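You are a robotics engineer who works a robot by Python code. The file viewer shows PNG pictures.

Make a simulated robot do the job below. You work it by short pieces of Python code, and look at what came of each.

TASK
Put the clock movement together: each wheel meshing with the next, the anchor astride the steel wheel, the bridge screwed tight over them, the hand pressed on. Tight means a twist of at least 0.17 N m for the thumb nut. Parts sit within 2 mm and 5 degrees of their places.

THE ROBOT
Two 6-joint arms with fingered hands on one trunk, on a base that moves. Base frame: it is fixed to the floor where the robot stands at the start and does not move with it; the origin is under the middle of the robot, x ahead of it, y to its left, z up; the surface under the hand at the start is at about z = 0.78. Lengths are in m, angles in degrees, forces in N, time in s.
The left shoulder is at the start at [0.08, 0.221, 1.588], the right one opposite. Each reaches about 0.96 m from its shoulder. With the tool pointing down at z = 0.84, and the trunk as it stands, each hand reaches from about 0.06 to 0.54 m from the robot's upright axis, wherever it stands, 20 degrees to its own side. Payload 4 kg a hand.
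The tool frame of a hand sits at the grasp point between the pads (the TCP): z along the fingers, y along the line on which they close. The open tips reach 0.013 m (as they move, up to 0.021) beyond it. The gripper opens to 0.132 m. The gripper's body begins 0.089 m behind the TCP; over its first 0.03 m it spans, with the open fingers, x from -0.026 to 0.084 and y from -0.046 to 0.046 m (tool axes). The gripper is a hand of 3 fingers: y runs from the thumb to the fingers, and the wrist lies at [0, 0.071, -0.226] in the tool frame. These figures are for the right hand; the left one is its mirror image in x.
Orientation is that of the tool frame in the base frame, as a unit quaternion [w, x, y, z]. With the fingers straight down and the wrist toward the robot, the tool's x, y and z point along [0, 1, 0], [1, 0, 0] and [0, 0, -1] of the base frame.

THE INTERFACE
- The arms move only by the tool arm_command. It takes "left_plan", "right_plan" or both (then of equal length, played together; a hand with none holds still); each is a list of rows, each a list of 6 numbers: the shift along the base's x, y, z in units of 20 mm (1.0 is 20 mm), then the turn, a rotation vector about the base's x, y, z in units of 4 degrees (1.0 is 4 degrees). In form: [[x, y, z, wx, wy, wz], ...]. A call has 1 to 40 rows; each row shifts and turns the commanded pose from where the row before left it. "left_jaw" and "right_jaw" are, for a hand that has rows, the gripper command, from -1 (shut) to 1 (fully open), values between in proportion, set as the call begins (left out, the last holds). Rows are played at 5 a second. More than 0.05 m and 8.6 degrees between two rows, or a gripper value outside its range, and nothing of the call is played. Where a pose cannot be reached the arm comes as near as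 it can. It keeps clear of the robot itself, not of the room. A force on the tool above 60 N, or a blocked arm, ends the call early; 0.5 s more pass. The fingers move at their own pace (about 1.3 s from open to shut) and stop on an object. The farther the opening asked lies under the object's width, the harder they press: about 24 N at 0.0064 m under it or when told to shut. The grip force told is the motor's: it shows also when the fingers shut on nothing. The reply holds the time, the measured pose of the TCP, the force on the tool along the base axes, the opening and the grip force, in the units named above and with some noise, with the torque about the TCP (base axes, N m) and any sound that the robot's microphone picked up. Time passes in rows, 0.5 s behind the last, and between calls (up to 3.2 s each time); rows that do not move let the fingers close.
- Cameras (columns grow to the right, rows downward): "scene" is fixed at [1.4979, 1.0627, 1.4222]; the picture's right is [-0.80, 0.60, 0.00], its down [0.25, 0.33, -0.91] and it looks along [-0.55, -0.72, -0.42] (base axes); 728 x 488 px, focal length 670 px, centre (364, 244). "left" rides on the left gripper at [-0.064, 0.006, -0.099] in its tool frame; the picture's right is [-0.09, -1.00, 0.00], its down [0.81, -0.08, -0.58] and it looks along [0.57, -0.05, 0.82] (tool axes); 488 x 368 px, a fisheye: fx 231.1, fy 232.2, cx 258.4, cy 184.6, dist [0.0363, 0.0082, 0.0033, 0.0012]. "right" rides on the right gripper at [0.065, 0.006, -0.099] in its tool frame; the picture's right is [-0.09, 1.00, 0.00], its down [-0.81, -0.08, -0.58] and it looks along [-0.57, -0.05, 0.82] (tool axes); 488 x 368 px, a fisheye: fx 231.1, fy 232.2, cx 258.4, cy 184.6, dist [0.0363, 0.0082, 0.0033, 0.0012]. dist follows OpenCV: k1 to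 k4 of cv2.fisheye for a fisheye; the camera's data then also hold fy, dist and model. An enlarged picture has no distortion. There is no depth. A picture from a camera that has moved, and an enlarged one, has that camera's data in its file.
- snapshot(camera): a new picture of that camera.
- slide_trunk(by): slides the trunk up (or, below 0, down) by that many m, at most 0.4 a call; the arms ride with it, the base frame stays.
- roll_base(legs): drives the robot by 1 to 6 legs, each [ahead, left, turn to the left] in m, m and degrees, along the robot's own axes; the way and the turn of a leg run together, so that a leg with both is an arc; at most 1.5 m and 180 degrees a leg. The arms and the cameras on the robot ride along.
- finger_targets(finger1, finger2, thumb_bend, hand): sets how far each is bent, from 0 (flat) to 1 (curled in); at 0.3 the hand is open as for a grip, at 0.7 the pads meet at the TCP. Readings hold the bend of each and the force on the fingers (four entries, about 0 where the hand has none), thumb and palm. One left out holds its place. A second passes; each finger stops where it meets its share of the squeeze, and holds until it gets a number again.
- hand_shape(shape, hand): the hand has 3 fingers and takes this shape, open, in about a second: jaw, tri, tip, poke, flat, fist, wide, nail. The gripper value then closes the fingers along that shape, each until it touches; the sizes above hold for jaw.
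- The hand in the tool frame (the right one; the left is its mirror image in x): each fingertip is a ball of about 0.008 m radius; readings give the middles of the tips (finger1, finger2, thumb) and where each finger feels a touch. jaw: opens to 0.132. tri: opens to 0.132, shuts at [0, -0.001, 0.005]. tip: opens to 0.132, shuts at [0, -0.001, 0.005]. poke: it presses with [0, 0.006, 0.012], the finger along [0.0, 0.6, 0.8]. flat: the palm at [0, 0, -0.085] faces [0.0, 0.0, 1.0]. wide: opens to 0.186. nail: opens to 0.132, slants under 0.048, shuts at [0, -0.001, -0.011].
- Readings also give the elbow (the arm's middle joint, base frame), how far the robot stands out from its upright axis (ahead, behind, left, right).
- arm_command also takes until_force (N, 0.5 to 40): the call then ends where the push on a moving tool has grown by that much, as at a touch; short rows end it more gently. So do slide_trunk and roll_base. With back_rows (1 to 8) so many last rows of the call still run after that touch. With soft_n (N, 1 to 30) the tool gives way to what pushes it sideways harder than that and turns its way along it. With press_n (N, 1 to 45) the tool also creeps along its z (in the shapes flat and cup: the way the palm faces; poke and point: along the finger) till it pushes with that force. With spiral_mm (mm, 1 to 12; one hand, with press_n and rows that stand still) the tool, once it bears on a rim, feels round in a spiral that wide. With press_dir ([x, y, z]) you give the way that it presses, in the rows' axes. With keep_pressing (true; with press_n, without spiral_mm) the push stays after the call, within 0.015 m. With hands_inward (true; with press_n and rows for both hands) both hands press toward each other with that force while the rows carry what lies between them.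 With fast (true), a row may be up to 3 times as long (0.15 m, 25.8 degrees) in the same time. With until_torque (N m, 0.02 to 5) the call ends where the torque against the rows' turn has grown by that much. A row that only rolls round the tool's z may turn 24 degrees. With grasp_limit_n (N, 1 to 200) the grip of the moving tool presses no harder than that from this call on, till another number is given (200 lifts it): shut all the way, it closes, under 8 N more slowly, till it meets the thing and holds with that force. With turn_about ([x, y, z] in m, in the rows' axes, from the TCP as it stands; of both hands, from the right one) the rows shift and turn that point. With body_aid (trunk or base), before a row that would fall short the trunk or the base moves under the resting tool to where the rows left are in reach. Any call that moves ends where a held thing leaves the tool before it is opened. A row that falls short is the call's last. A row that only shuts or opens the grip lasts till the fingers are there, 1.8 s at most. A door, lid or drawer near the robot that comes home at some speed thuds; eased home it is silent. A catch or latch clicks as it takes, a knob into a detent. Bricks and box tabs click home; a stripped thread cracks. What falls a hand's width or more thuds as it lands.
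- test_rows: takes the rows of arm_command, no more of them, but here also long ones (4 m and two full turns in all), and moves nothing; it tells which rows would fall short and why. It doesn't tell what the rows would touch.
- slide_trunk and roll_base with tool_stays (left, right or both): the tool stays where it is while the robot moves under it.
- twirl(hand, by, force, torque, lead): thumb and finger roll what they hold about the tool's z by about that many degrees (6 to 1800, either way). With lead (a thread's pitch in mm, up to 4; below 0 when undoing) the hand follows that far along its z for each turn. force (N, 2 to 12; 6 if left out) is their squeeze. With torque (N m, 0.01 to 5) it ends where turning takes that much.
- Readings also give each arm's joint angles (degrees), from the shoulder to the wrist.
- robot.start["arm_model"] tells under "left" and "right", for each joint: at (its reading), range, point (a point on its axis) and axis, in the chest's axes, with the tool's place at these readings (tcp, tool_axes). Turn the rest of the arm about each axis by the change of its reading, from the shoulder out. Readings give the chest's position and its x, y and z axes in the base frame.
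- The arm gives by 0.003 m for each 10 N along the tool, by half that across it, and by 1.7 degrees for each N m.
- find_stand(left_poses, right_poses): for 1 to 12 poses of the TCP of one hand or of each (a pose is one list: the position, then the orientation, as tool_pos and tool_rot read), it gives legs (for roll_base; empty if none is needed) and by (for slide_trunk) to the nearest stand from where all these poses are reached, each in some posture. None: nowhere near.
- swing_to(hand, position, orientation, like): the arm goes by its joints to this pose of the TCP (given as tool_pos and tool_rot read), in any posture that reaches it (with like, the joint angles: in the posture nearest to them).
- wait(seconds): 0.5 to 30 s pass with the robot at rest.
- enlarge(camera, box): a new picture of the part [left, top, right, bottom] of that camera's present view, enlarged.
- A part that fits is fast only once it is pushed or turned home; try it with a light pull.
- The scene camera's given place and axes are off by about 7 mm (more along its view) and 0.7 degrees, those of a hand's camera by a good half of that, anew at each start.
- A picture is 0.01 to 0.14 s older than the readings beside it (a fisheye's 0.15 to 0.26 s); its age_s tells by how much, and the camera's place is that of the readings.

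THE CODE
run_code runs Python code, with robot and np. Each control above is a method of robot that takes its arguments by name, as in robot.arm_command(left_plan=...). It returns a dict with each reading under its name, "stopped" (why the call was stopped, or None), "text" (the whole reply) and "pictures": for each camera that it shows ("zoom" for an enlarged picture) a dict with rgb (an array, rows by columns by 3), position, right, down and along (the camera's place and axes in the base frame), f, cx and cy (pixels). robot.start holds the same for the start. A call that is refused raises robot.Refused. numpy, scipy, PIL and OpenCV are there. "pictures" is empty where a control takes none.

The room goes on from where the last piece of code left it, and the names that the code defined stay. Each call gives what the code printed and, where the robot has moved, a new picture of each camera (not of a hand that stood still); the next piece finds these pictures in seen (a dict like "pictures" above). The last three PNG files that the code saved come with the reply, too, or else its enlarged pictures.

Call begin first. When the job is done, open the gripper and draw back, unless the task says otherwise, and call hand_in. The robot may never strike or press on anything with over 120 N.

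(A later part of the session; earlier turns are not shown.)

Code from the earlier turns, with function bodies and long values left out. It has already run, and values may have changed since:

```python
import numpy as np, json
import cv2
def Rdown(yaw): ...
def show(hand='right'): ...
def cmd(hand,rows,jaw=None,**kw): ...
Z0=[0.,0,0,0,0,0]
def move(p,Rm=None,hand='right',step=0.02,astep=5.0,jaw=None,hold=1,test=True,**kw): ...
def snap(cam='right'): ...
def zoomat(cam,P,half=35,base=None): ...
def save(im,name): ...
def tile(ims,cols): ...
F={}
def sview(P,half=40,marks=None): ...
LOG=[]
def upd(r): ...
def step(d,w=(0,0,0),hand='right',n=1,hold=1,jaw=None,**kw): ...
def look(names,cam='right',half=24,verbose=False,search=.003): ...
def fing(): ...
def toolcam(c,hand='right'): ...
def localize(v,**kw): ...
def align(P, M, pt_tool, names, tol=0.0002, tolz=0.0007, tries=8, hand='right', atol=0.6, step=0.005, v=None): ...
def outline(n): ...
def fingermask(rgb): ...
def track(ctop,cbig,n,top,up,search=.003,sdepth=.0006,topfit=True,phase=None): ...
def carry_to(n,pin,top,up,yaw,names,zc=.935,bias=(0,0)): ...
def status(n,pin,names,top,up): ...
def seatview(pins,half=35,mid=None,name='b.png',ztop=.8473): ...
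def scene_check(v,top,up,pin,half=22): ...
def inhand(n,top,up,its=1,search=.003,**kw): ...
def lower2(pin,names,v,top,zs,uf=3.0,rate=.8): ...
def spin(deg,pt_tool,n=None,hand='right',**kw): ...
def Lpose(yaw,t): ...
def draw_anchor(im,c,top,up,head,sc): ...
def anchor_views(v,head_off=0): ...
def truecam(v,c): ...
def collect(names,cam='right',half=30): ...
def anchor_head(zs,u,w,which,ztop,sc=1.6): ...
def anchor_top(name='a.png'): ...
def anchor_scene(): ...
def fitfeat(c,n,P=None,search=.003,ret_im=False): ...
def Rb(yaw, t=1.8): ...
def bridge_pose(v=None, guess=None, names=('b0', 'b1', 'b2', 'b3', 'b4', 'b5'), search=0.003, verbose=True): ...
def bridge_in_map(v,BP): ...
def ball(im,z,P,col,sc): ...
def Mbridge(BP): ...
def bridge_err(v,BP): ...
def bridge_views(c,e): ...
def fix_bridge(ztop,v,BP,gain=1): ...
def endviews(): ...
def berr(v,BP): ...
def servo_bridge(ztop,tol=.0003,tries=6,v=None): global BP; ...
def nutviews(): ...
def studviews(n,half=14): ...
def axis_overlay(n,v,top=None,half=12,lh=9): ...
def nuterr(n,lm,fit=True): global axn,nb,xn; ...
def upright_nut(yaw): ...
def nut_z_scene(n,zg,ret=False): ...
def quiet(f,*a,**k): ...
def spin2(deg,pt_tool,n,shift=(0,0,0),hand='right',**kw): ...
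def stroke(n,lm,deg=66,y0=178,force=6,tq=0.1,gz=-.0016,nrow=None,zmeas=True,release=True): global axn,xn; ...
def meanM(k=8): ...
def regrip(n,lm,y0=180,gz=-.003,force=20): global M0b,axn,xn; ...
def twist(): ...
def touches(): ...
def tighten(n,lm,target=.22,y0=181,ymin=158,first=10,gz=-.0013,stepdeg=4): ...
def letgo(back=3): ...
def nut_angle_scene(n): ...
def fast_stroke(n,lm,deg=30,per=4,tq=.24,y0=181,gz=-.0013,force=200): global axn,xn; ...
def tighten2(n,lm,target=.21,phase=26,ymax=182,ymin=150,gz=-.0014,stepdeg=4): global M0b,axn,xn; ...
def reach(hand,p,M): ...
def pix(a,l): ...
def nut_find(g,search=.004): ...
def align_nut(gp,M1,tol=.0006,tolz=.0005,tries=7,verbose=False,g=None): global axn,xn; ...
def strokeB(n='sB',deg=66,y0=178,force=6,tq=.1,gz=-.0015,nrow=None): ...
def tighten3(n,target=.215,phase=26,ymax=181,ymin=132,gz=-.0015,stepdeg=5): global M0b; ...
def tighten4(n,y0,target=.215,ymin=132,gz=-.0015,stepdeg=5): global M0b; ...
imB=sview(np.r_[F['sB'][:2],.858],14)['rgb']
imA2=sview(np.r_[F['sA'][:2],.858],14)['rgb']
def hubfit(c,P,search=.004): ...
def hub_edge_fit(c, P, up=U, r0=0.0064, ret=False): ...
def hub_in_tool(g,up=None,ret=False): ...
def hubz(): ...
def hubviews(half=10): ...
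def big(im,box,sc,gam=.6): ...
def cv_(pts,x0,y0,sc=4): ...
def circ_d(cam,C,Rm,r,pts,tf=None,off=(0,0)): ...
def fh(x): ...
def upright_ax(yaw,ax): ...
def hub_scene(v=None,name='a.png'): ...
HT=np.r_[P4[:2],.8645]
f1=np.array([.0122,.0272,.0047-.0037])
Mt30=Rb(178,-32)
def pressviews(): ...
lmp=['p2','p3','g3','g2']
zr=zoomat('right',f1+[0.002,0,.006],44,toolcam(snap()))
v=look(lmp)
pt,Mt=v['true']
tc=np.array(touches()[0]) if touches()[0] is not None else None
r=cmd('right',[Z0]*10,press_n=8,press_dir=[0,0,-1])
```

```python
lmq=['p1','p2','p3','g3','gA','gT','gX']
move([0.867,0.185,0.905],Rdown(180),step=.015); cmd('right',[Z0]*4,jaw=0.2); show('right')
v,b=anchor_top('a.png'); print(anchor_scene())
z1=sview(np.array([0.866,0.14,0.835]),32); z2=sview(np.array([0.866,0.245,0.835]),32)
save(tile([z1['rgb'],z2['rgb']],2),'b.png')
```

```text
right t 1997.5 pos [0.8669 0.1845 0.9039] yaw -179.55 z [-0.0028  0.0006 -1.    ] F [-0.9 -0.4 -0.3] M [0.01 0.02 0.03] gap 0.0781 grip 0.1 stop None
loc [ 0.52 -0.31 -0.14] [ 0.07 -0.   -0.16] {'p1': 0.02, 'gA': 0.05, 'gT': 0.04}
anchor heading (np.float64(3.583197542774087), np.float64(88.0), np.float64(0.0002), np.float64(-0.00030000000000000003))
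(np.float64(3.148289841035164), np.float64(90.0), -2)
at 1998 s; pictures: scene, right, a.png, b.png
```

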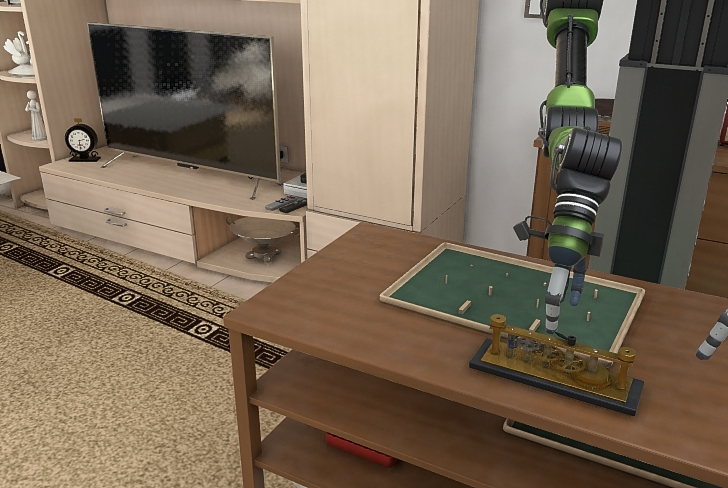

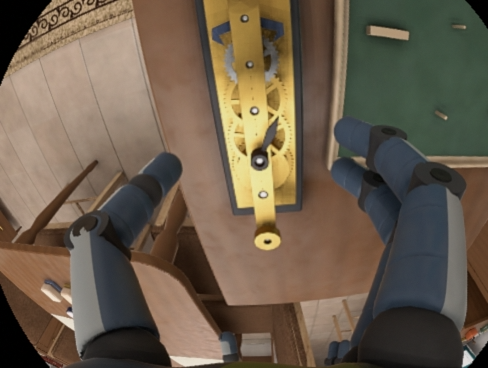

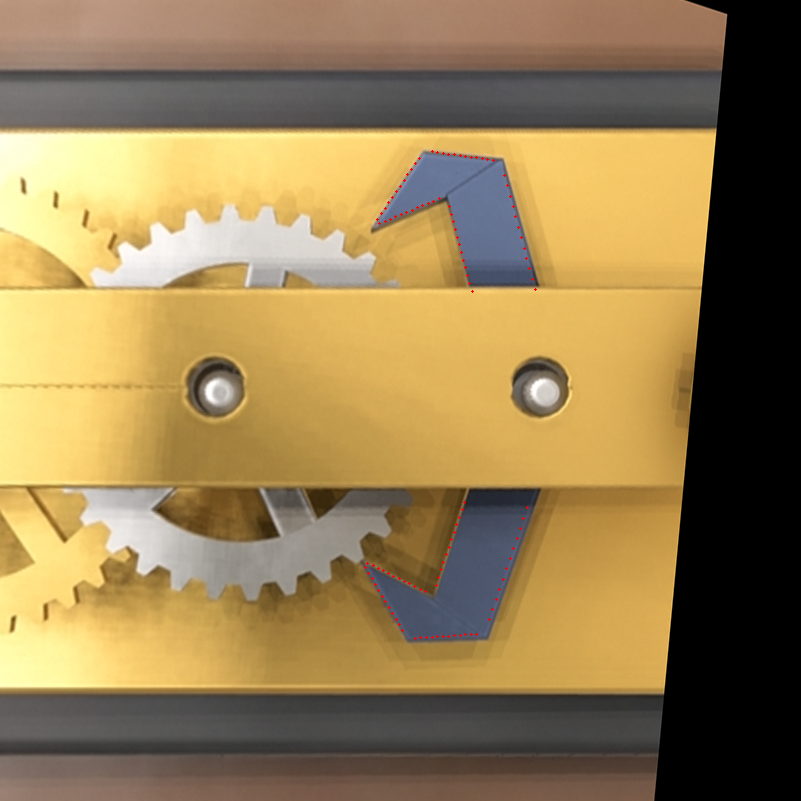

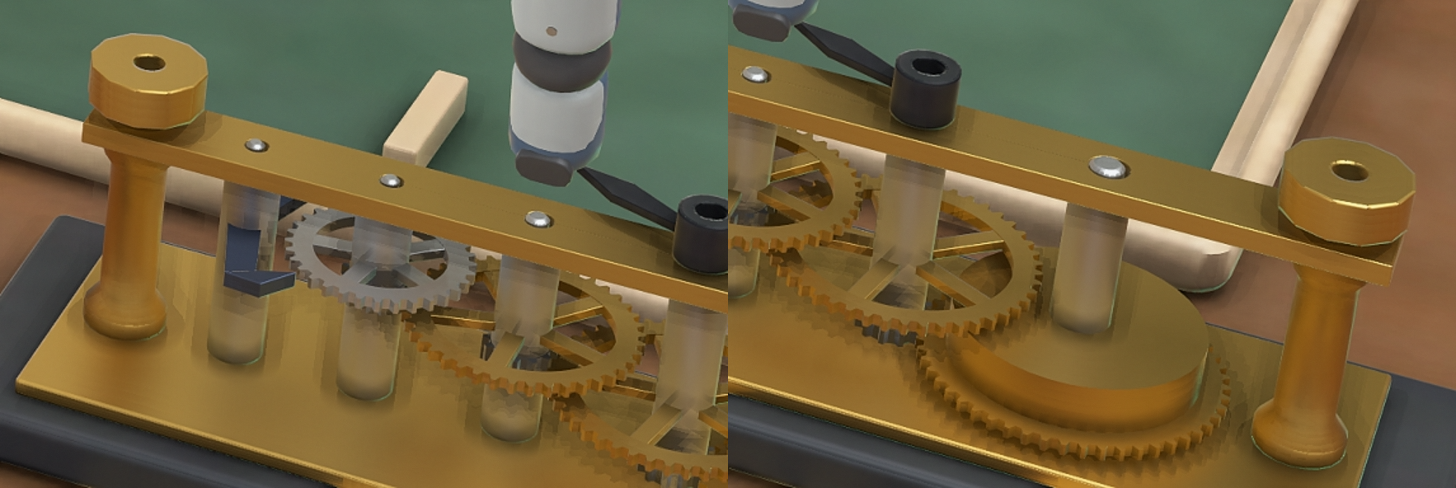

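```python
step([0,0,45],n=3,hold=0)
move([0.66,0.0,0.97],Rdown(165),step=.025,jaw=1,grasp_limit_n=200)
move([0.66,0.56,0.97],Rdown(160),hand='left',step=.025,jaw=1)
upd(robot.wait(seconds=3)); show('right'); show('left')
print(nut_z_scene('sA',.866,True)[:3],nut_z_scene('sB',.866,True)[:3],anchor_scene())
z=sview(np.array([0.866,0.19,0.83]),62); save(cv2.resize(z['rgb'],None,fx=1.8,fy=1.8,interpolation=cv2.INTER_CUBIC),'a.png')
save(tile([imA2[:,120:608],sview(np.r_[F['sA'][:2],.858],14)['rgb'][:,120:608],imB[:,120:608],sview(np.r_[F['sB'][:2],.858],14)['rgb'][:,120:608]],2),'b.png')
print([l for l in LOG if 'heard' in str(l)][-5:] if isinstance(LOG,list) else LOG)
```

```text
right t 2007.6 pos [0.6573 0.0021 0.9692] yaw 164.88 z [-0.0036 -0.0017 -1.    ] F [-0.1  0.2 -0.3] M [0.02 0.01 0.02] gap 0.1319 grip 0.0 stop None
left t 2007.6 pos [0.6603 0.5588 0.9708] yaw 159.93 z [ 0.0011  0.0026 -1.    ] F [ 0.1 -0.8 -0.2] M [0.   0.01 0.02] gap 0.1321 grip 0.1 stop None
(np.float64(0.8658244401273861), np.float64(-0.0003230846135438771), 2.290144731951275) (np.float64(0.8658891712869609), np.float64(-0.00035989953279733355), 2.4058275330744556) (np.float64(3.433629202105044), np.float64(90.0), -2)
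["time: 1987.8\nleft_tool_pos: [0.6038, 0.7309, 0.9239]\nleft_tool_rot: [-0.094, -0.694, 0.709, -0.089]\nleft_wrist_force: [0.6, 0.3, 0.3]\nleft_moment: [-0.04, 0.0, -0.02]\nleft_finger_gap: 0.1321\nleft_grasp_force: 0.0\nleft_shape: jaw\nleft_bend: [0.3, 0.3, 0.3]\nleft_finger forces: [0.0, 0.0, 0.1, 0.0, 0.0, 0.0]\nleft_fingertips: [[-0.0119, 0.074, 0.0052], [0.0127, 0.0739, 0.0051], [0.0003, -0.075, 0.0035]]\nleft_joint angles: [5.9, 44.9, 0.0, 63.6, 30.7, -79.3, 156.1]\nleft_elbow: [0.2394, 0.6196, 1.0714]\nright_tool_pos: [0.7179, 0.5643, 0.886]\nright_tool_rot: [-0.229, 0.796, -0.539, 0.155]\nright_wrist_force: [-1.4, -0.5, 2.5]\nright_moment: [-0.06, 0.06, 0.02]\nright_finger_gap: 0.0392\nright_grasp_force: 0.1\nright_shape: jaw\nright_bend: [0.59, 0.58, 0.58]\nright_finger forces: [2.7, 0.1, 0.1, 0.1, 0.0, 0.0]\nright_fingertips: [[0.0123, 0.0272, 0.0046], [-0.0122, 0.0277, 0.0056], [-0.0001, -0.0296, 0.0039]]\nright_touch: [[0.0121, 0.0267, 0.0135], -, -]\nright_joint angles: [-24.0, 31.2, 0.0, 70.6, -42.0, -39.3, -136.6]\nright_elbow: [0.3187, 0.2386, 1.0107]\nright joints allow a turn about the tool's z of: [330.0, -20.0]\ntrunk travel left (down, up): [-0.564, 0.276]\nrobot x, y, heading: [0.0056, 0.2377, 24.1]\nstands out: [0.827, 0.29, 0.345, 0.314]\nchest position: [0.0104, 0.2406, 1.3116]\nchest axes: [[0.911, 0.4123, -0.0032], [-0.4123, 0.911, -0.0007], [0.0026, 0.002, 1.0]]\nheard: snap\nstopped in row 7 (right hand): the force on the tool changed by as much as was asked; the commanded pose now lies on the row's line, as far along as the tool got"]
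at 2008 s; pictures: scene, right, left, a.png, b.png
```

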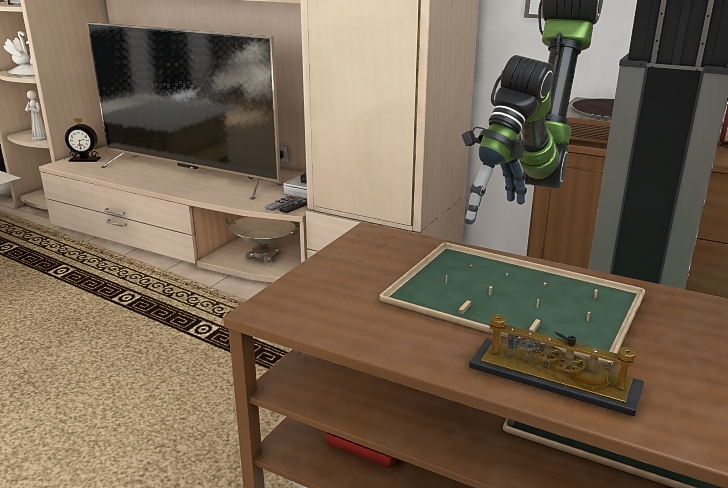

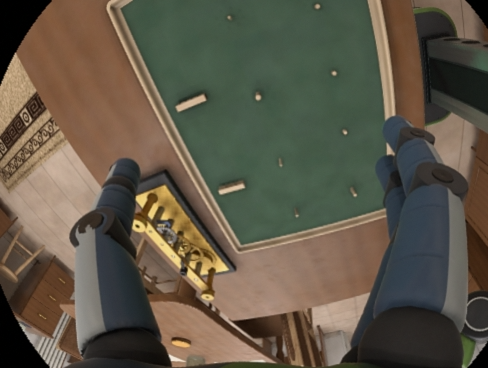

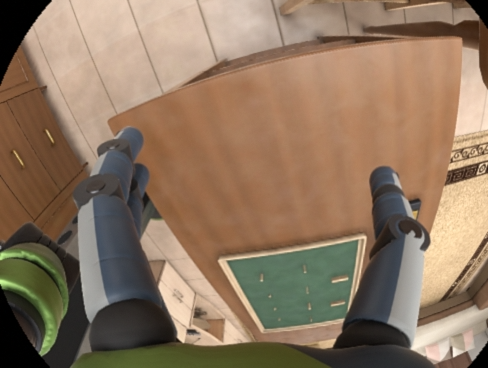

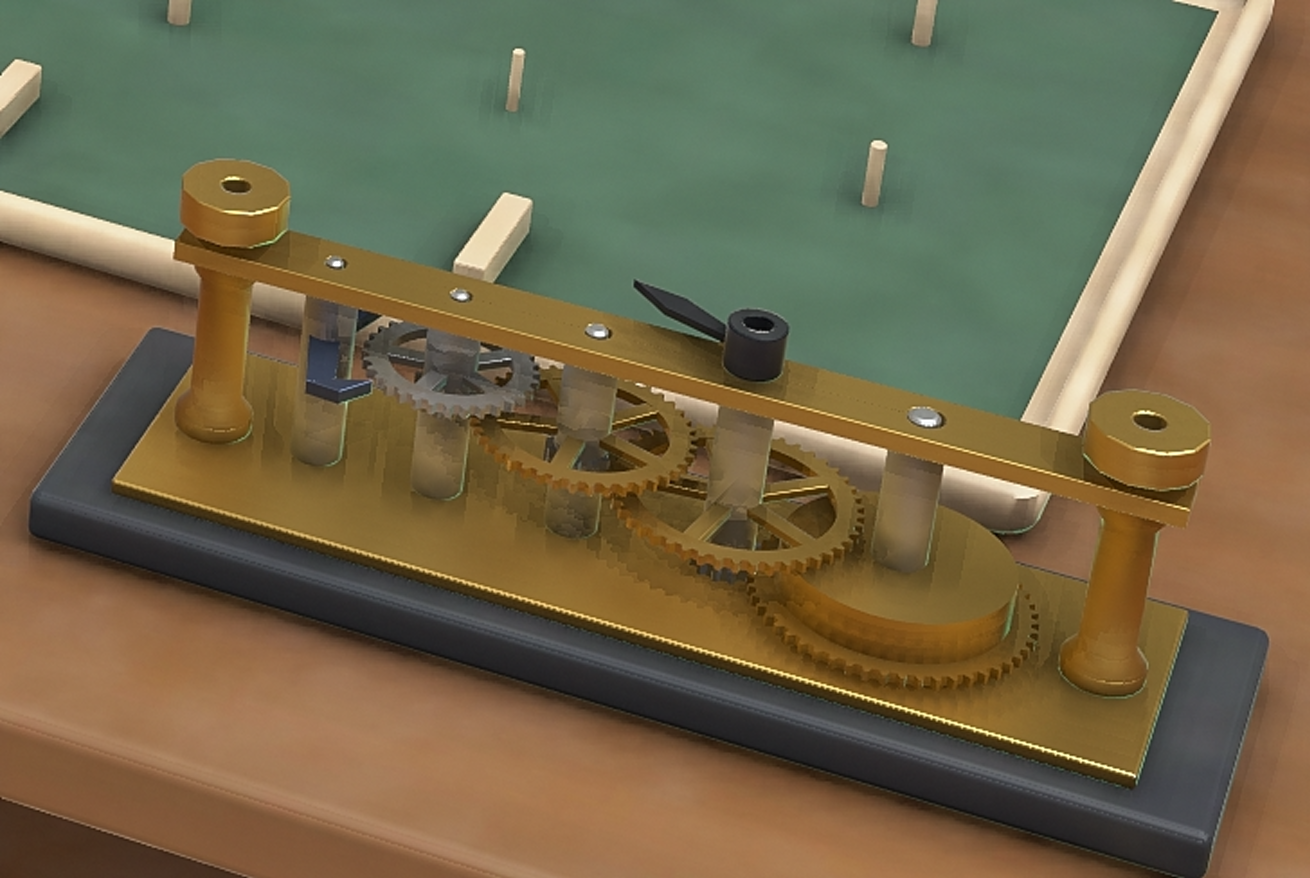

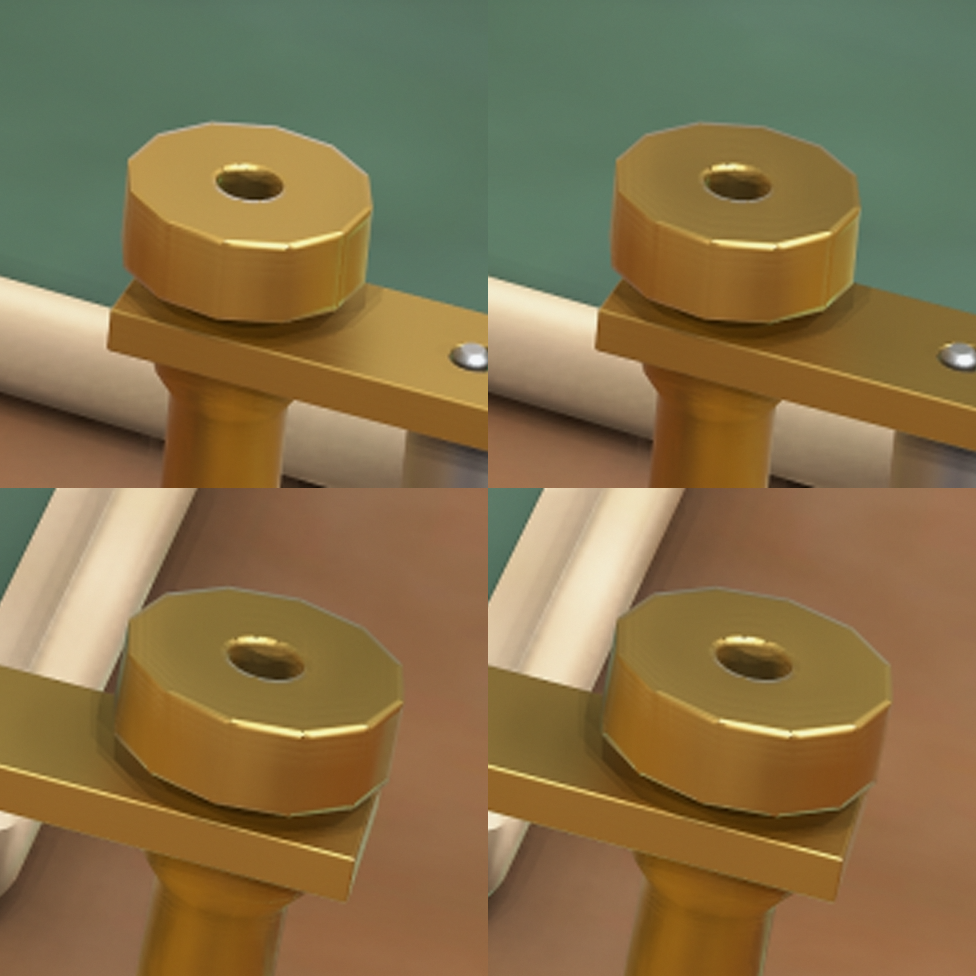

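Request:
hand_in()

```text
Handed in.
```

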